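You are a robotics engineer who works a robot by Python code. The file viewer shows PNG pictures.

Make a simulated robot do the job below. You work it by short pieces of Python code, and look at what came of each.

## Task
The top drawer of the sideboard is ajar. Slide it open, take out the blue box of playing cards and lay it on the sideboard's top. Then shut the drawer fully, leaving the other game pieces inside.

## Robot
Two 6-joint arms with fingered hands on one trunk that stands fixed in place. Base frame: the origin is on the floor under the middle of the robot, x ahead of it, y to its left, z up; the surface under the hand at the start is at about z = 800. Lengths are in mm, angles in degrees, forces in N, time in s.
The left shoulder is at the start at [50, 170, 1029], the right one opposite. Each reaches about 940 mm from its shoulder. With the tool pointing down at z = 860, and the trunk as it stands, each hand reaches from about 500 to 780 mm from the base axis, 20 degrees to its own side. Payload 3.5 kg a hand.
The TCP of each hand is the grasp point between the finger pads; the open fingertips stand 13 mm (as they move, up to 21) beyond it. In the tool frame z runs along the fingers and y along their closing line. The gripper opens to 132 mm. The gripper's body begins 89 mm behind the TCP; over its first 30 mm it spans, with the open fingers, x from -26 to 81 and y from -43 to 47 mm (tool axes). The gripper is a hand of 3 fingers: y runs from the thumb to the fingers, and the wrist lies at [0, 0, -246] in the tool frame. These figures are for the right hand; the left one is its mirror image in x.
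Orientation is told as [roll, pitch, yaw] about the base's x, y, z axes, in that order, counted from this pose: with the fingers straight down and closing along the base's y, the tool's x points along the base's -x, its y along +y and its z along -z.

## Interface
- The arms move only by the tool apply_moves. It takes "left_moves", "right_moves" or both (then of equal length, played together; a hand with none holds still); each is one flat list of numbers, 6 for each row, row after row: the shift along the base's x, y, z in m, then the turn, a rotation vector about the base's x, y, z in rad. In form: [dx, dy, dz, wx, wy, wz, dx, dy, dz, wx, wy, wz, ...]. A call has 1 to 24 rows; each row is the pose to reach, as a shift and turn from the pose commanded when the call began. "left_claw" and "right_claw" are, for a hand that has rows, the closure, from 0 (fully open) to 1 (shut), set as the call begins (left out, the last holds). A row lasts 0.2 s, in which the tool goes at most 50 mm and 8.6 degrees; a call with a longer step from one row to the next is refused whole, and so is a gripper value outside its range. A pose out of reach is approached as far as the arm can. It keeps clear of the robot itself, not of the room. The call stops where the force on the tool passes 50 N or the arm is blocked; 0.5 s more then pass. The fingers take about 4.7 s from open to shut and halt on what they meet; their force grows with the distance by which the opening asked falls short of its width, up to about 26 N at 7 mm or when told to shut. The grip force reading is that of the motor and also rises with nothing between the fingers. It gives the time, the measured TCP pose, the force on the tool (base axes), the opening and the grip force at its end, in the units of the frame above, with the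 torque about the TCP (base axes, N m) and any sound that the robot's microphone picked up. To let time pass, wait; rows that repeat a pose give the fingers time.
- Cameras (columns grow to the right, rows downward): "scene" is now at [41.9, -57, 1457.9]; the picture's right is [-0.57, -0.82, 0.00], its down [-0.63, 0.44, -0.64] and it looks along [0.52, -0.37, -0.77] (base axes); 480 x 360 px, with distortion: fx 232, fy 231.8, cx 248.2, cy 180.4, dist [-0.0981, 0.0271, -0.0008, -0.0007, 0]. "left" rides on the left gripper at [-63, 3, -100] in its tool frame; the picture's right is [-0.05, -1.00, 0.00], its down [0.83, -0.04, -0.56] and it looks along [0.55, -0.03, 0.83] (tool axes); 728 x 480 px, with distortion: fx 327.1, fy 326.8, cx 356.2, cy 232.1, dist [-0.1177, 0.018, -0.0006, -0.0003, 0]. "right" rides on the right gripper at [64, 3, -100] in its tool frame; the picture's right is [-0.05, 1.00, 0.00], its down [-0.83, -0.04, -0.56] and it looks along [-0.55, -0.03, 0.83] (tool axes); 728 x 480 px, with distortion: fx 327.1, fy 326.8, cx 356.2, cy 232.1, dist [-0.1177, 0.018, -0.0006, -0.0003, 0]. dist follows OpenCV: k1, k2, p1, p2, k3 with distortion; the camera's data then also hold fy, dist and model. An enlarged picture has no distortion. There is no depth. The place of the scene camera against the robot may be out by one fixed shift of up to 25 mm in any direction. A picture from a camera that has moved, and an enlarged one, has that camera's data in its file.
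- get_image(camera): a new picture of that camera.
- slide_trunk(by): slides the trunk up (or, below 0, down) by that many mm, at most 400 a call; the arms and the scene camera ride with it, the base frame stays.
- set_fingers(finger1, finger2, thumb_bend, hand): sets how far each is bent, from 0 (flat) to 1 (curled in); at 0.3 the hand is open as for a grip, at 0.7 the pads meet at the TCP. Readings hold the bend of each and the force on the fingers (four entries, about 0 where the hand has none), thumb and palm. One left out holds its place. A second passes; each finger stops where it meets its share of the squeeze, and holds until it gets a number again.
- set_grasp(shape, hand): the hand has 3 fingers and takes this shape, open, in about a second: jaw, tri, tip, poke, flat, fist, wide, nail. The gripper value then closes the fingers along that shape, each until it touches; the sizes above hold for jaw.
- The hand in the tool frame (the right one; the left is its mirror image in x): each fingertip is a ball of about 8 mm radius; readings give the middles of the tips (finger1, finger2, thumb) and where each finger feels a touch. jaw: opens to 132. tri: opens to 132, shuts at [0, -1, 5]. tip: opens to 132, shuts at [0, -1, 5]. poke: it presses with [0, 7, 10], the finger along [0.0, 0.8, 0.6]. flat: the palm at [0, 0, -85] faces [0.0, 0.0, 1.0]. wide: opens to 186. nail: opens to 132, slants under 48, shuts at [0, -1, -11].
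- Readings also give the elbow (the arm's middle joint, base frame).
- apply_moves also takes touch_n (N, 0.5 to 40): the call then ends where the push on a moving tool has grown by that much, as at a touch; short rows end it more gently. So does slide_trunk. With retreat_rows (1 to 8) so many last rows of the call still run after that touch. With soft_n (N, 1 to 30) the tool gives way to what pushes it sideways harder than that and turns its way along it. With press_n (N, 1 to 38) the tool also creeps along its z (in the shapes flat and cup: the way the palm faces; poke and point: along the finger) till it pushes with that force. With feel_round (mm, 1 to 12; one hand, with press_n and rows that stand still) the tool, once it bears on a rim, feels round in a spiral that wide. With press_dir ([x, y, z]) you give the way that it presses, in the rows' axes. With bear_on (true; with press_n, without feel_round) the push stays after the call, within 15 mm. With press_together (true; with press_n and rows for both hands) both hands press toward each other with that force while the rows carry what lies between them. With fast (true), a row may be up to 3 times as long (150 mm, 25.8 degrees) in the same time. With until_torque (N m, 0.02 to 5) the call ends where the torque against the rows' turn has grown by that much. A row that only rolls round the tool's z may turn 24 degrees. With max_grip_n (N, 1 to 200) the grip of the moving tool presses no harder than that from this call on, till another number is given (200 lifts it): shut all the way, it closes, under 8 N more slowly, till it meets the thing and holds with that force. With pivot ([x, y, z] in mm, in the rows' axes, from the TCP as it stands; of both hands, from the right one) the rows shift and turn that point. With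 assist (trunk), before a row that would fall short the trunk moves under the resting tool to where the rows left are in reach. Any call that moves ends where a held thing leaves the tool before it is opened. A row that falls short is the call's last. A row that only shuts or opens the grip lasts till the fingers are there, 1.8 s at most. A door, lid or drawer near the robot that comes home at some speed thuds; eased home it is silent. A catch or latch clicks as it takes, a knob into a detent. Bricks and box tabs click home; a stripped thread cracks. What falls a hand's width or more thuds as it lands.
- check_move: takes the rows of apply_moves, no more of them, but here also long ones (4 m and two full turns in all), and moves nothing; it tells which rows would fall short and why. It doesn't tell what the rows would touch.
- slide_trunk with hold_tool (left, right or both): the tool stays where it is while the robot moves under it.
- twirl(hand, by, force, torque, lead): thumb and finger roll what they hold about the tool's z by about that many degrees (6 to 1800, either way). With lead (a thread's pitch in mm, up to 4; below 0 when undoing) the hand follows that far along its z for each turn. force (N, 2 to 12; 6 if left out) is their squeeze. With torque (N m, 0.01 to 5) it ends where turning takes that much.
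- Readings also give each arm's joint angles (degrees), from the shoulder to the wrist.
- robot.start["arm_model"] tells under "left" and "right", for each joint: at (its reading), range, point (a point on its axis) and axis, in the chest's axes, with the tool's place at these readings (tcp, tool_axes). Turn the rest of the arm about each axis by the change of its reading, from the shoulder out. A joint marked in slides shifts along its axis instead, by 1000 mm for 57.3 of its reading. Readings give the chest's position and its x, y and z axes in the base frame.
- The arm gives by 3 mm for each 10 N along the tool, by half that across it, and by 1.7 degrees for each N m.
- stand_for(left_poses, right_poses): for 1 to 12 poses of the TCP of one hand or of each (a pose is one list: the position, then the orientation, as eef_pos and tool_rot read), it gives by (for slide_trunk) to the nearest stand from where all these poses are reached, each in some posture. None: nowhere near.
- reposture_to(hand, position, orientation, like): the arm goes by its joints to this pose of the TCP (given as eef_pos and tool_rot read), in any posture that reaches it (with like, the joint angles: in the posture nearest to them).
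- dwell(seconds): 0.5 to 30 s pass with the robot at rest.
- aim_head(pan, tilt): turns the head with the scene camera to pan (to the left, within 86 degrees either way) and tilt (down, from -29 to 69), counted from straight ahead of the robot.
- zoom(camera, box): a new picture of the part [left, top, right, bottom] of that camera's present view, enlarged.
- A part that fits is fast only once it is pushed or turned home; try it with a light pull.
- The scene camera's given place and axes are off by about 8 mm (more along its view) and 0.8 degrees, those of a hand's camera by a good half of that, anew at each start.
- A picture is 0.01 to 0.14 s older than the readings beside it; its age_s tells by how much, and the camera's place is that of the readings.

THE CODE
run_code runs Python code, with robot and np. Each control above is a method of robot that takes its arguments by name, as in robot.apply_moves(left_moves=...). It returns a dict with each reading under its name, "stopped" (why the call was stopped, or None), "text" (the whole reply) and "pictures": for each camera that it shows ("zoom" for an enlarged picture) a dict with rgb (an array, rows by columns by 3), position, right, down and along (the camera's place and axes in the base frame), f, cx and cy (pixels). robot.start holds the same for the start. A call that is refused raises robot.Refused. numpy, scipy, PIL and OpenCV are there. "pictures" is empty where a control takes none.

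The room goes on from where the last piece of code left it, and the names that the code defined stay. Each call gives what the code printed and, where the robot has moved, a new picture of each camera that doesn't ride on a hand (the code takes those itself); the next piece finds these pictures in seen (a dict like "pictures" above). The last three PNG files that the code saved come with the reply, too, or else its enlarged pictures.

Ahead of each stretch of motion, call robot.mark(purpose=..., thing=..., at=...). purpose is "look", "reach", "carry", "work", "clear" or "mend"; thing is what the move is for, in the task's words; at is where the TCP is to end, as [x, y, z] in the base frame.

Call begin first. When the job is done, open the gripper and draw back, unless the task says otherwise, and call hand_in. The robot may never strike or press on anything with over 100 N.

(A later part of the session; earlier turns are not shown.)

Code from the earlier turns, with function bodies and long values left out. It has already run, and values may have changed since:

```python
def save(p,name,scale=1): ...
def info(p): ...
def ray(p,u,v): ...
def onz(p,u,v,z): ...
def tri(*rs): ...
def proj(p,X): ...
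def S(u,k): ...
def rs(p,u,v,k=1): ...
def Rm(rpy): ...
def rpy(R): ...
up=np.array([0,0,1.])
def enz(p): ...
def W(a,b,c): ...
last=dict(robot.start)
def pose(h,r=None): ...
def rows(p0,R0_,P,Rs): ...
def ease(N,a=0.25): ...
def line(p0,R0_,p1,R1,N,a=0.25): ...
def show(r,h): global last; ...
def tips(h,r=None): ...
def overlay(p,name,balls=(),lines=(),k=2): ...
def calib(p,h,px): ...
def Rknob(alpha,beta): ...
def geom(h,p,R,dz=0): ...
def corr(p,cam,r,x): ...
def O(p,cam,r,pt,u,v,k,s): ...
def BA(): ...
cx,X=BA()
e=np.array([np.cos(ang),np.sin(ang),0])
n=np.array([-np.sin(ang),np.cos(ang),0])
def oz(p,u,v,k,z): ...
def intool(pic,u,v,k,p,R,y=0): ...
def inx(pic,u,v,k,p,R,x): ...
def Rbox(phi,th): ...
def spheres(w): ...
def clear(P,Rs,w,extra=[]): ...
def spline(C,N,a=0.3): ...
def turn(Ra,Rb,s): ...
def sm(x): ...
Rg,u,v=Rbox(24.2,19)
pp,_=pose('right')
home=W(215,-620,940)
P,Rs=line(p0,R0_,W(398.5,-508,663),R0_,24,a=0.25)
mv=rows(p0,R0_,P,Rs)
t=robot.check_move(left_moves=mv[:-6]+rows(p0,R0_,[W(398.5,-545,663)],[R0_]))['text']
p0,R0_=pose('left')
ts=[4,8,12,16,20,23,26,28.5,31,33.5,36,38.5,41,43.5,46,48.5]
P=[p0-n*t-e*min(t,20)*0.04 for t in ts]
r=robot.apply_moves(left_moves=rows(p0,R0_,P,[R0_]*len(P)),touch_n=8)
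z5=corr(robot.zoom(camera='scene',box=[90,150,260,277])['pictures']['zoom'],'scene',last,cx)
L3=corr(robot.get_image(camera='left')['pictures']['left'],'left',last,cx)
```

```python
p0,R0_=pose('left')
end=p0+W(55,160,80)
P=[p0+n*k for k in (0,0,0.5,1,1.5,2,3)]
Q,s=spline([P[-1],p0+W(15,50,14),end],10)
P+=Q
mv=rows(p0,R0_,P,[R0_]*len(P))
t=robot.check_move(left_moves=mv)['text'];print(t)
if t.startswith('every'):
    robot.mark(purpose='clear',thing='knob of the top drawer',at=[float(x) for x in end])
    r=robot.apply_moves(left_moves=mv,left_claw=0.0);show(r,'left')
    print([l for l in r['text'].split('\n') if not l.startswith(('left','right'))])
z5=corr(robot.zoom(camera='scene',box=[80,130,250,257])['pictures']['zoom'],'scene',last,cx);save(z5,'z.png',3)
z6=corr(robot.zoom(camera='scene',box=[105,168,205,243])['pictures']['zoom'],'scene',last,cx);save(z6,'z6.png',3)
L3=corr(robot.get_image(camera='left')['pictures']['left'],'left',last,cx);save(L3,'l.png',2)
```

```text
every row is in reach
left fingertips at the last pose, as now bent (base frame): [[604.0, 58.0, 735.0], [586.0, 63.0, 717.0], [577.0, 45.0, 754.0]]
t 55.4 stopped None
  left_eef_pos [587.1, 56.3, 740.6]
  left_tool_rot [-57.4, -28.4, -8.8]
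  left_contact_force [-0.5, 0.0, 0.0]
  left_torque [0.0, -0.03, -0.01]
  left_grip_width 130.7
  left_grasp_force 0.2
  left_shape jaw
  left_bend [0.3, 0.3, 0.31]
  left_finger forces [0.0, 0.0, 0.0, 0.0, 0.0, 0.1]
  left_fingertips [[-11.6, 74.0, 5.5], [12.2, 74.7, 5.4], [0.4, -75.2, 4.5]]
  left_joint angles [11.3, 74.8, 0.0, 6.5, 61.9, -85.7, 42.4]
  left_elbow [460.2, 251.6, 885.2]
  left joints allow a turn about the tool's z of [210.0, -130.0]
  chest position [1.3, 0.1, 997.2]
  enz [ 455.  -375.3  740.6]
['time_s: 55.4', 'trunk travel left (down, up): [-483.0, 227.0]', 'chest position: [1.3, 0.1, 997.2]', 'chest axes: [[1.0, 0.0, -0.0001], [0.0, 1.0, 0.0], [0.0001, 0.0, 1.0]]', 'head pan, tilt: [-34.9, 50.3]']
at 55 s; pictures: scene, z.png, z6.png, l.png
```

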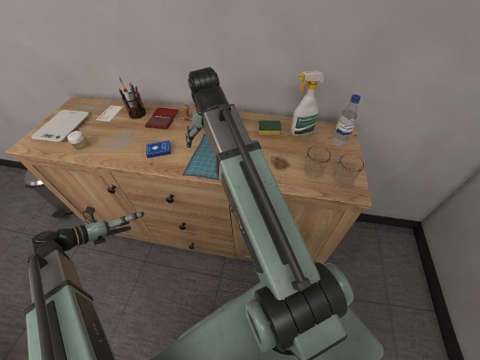

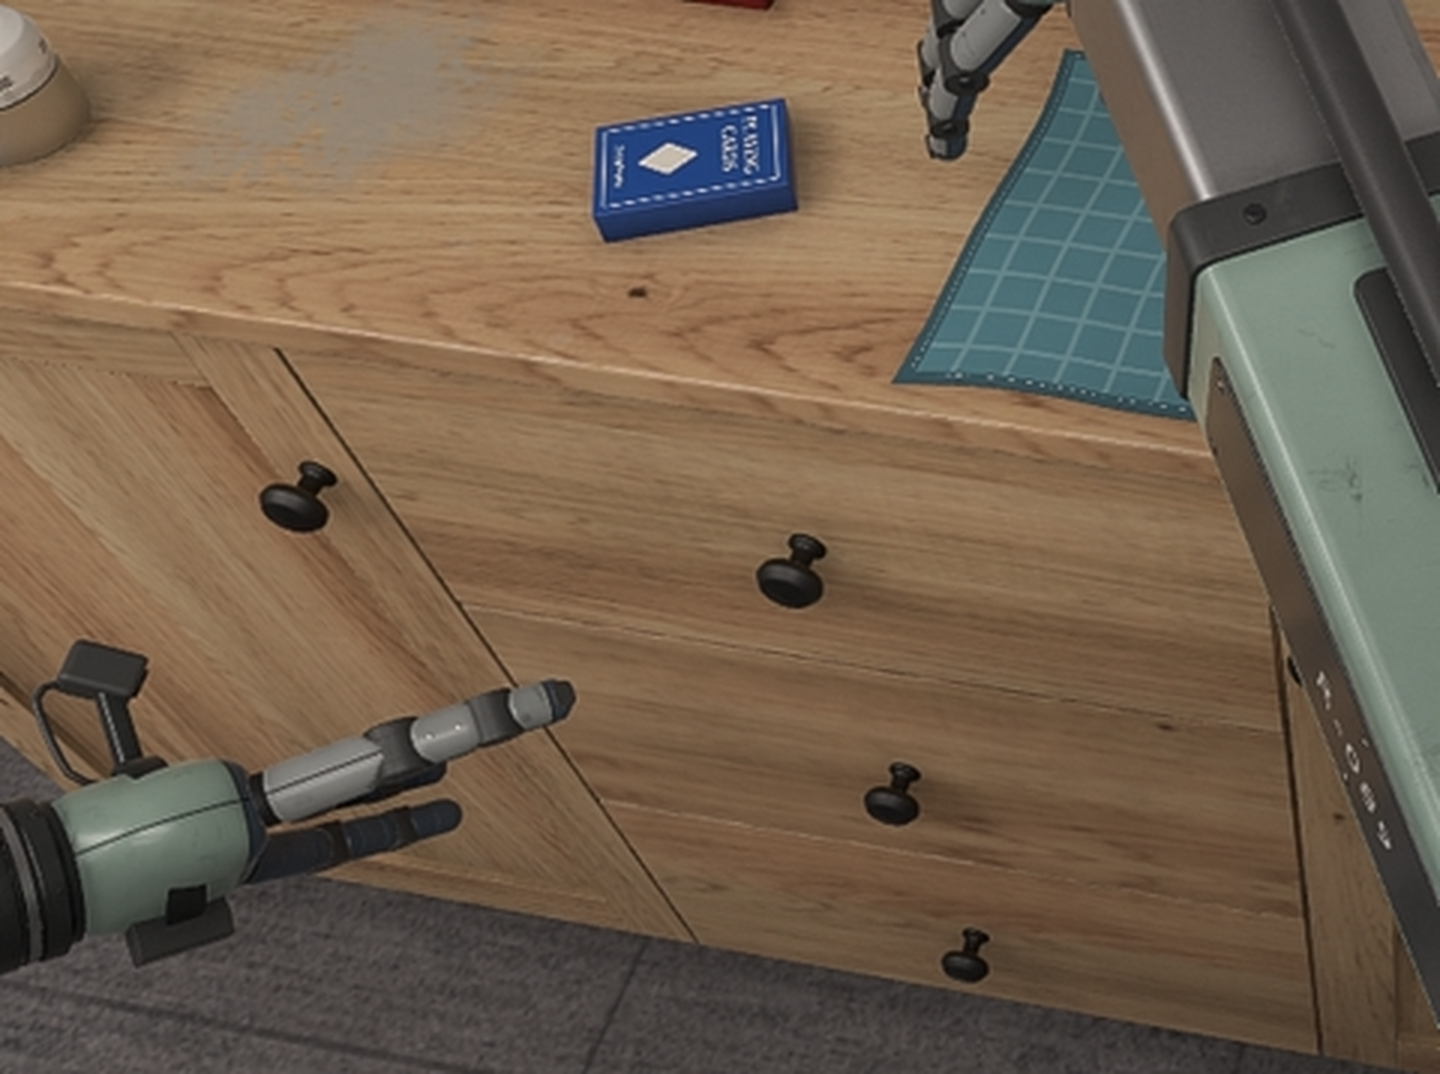

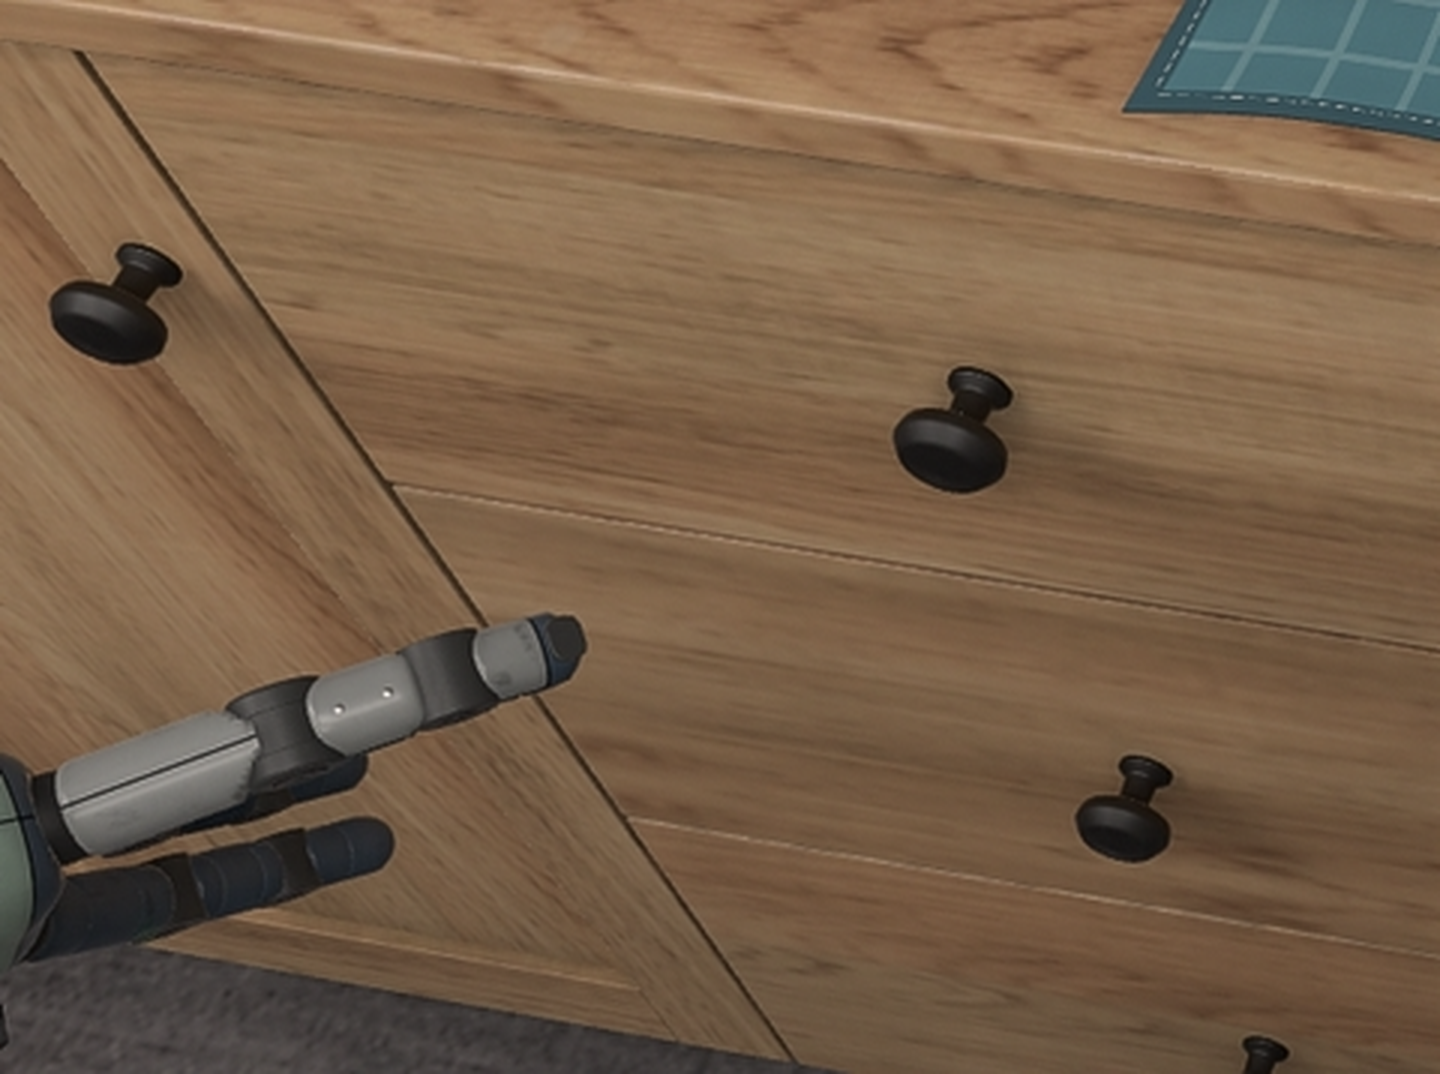

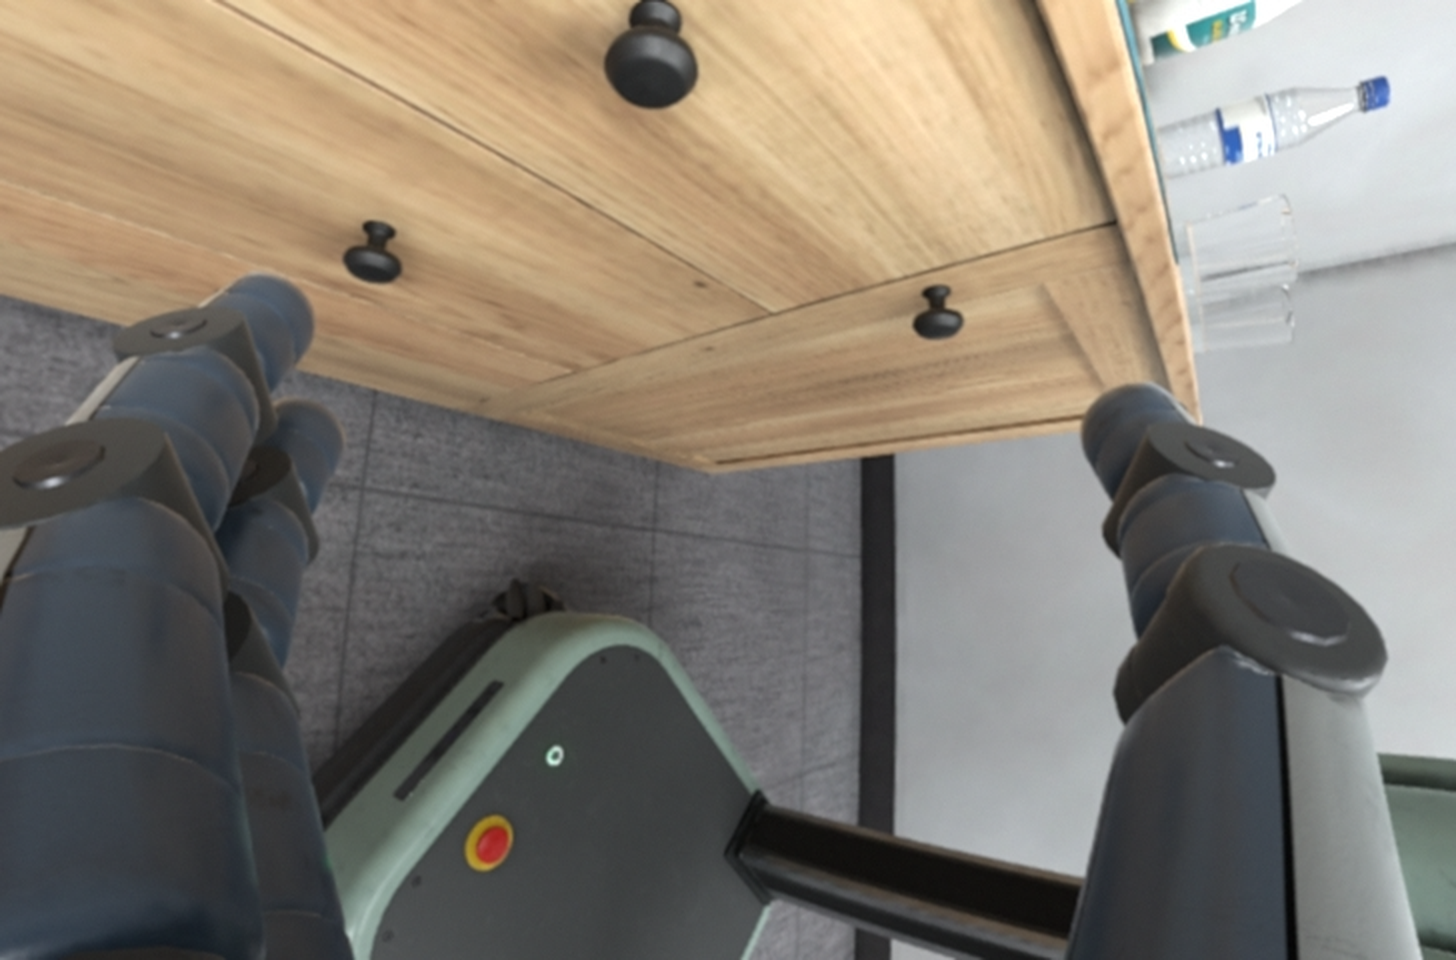

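Request:
hand_in()

```text
Handed in.
```

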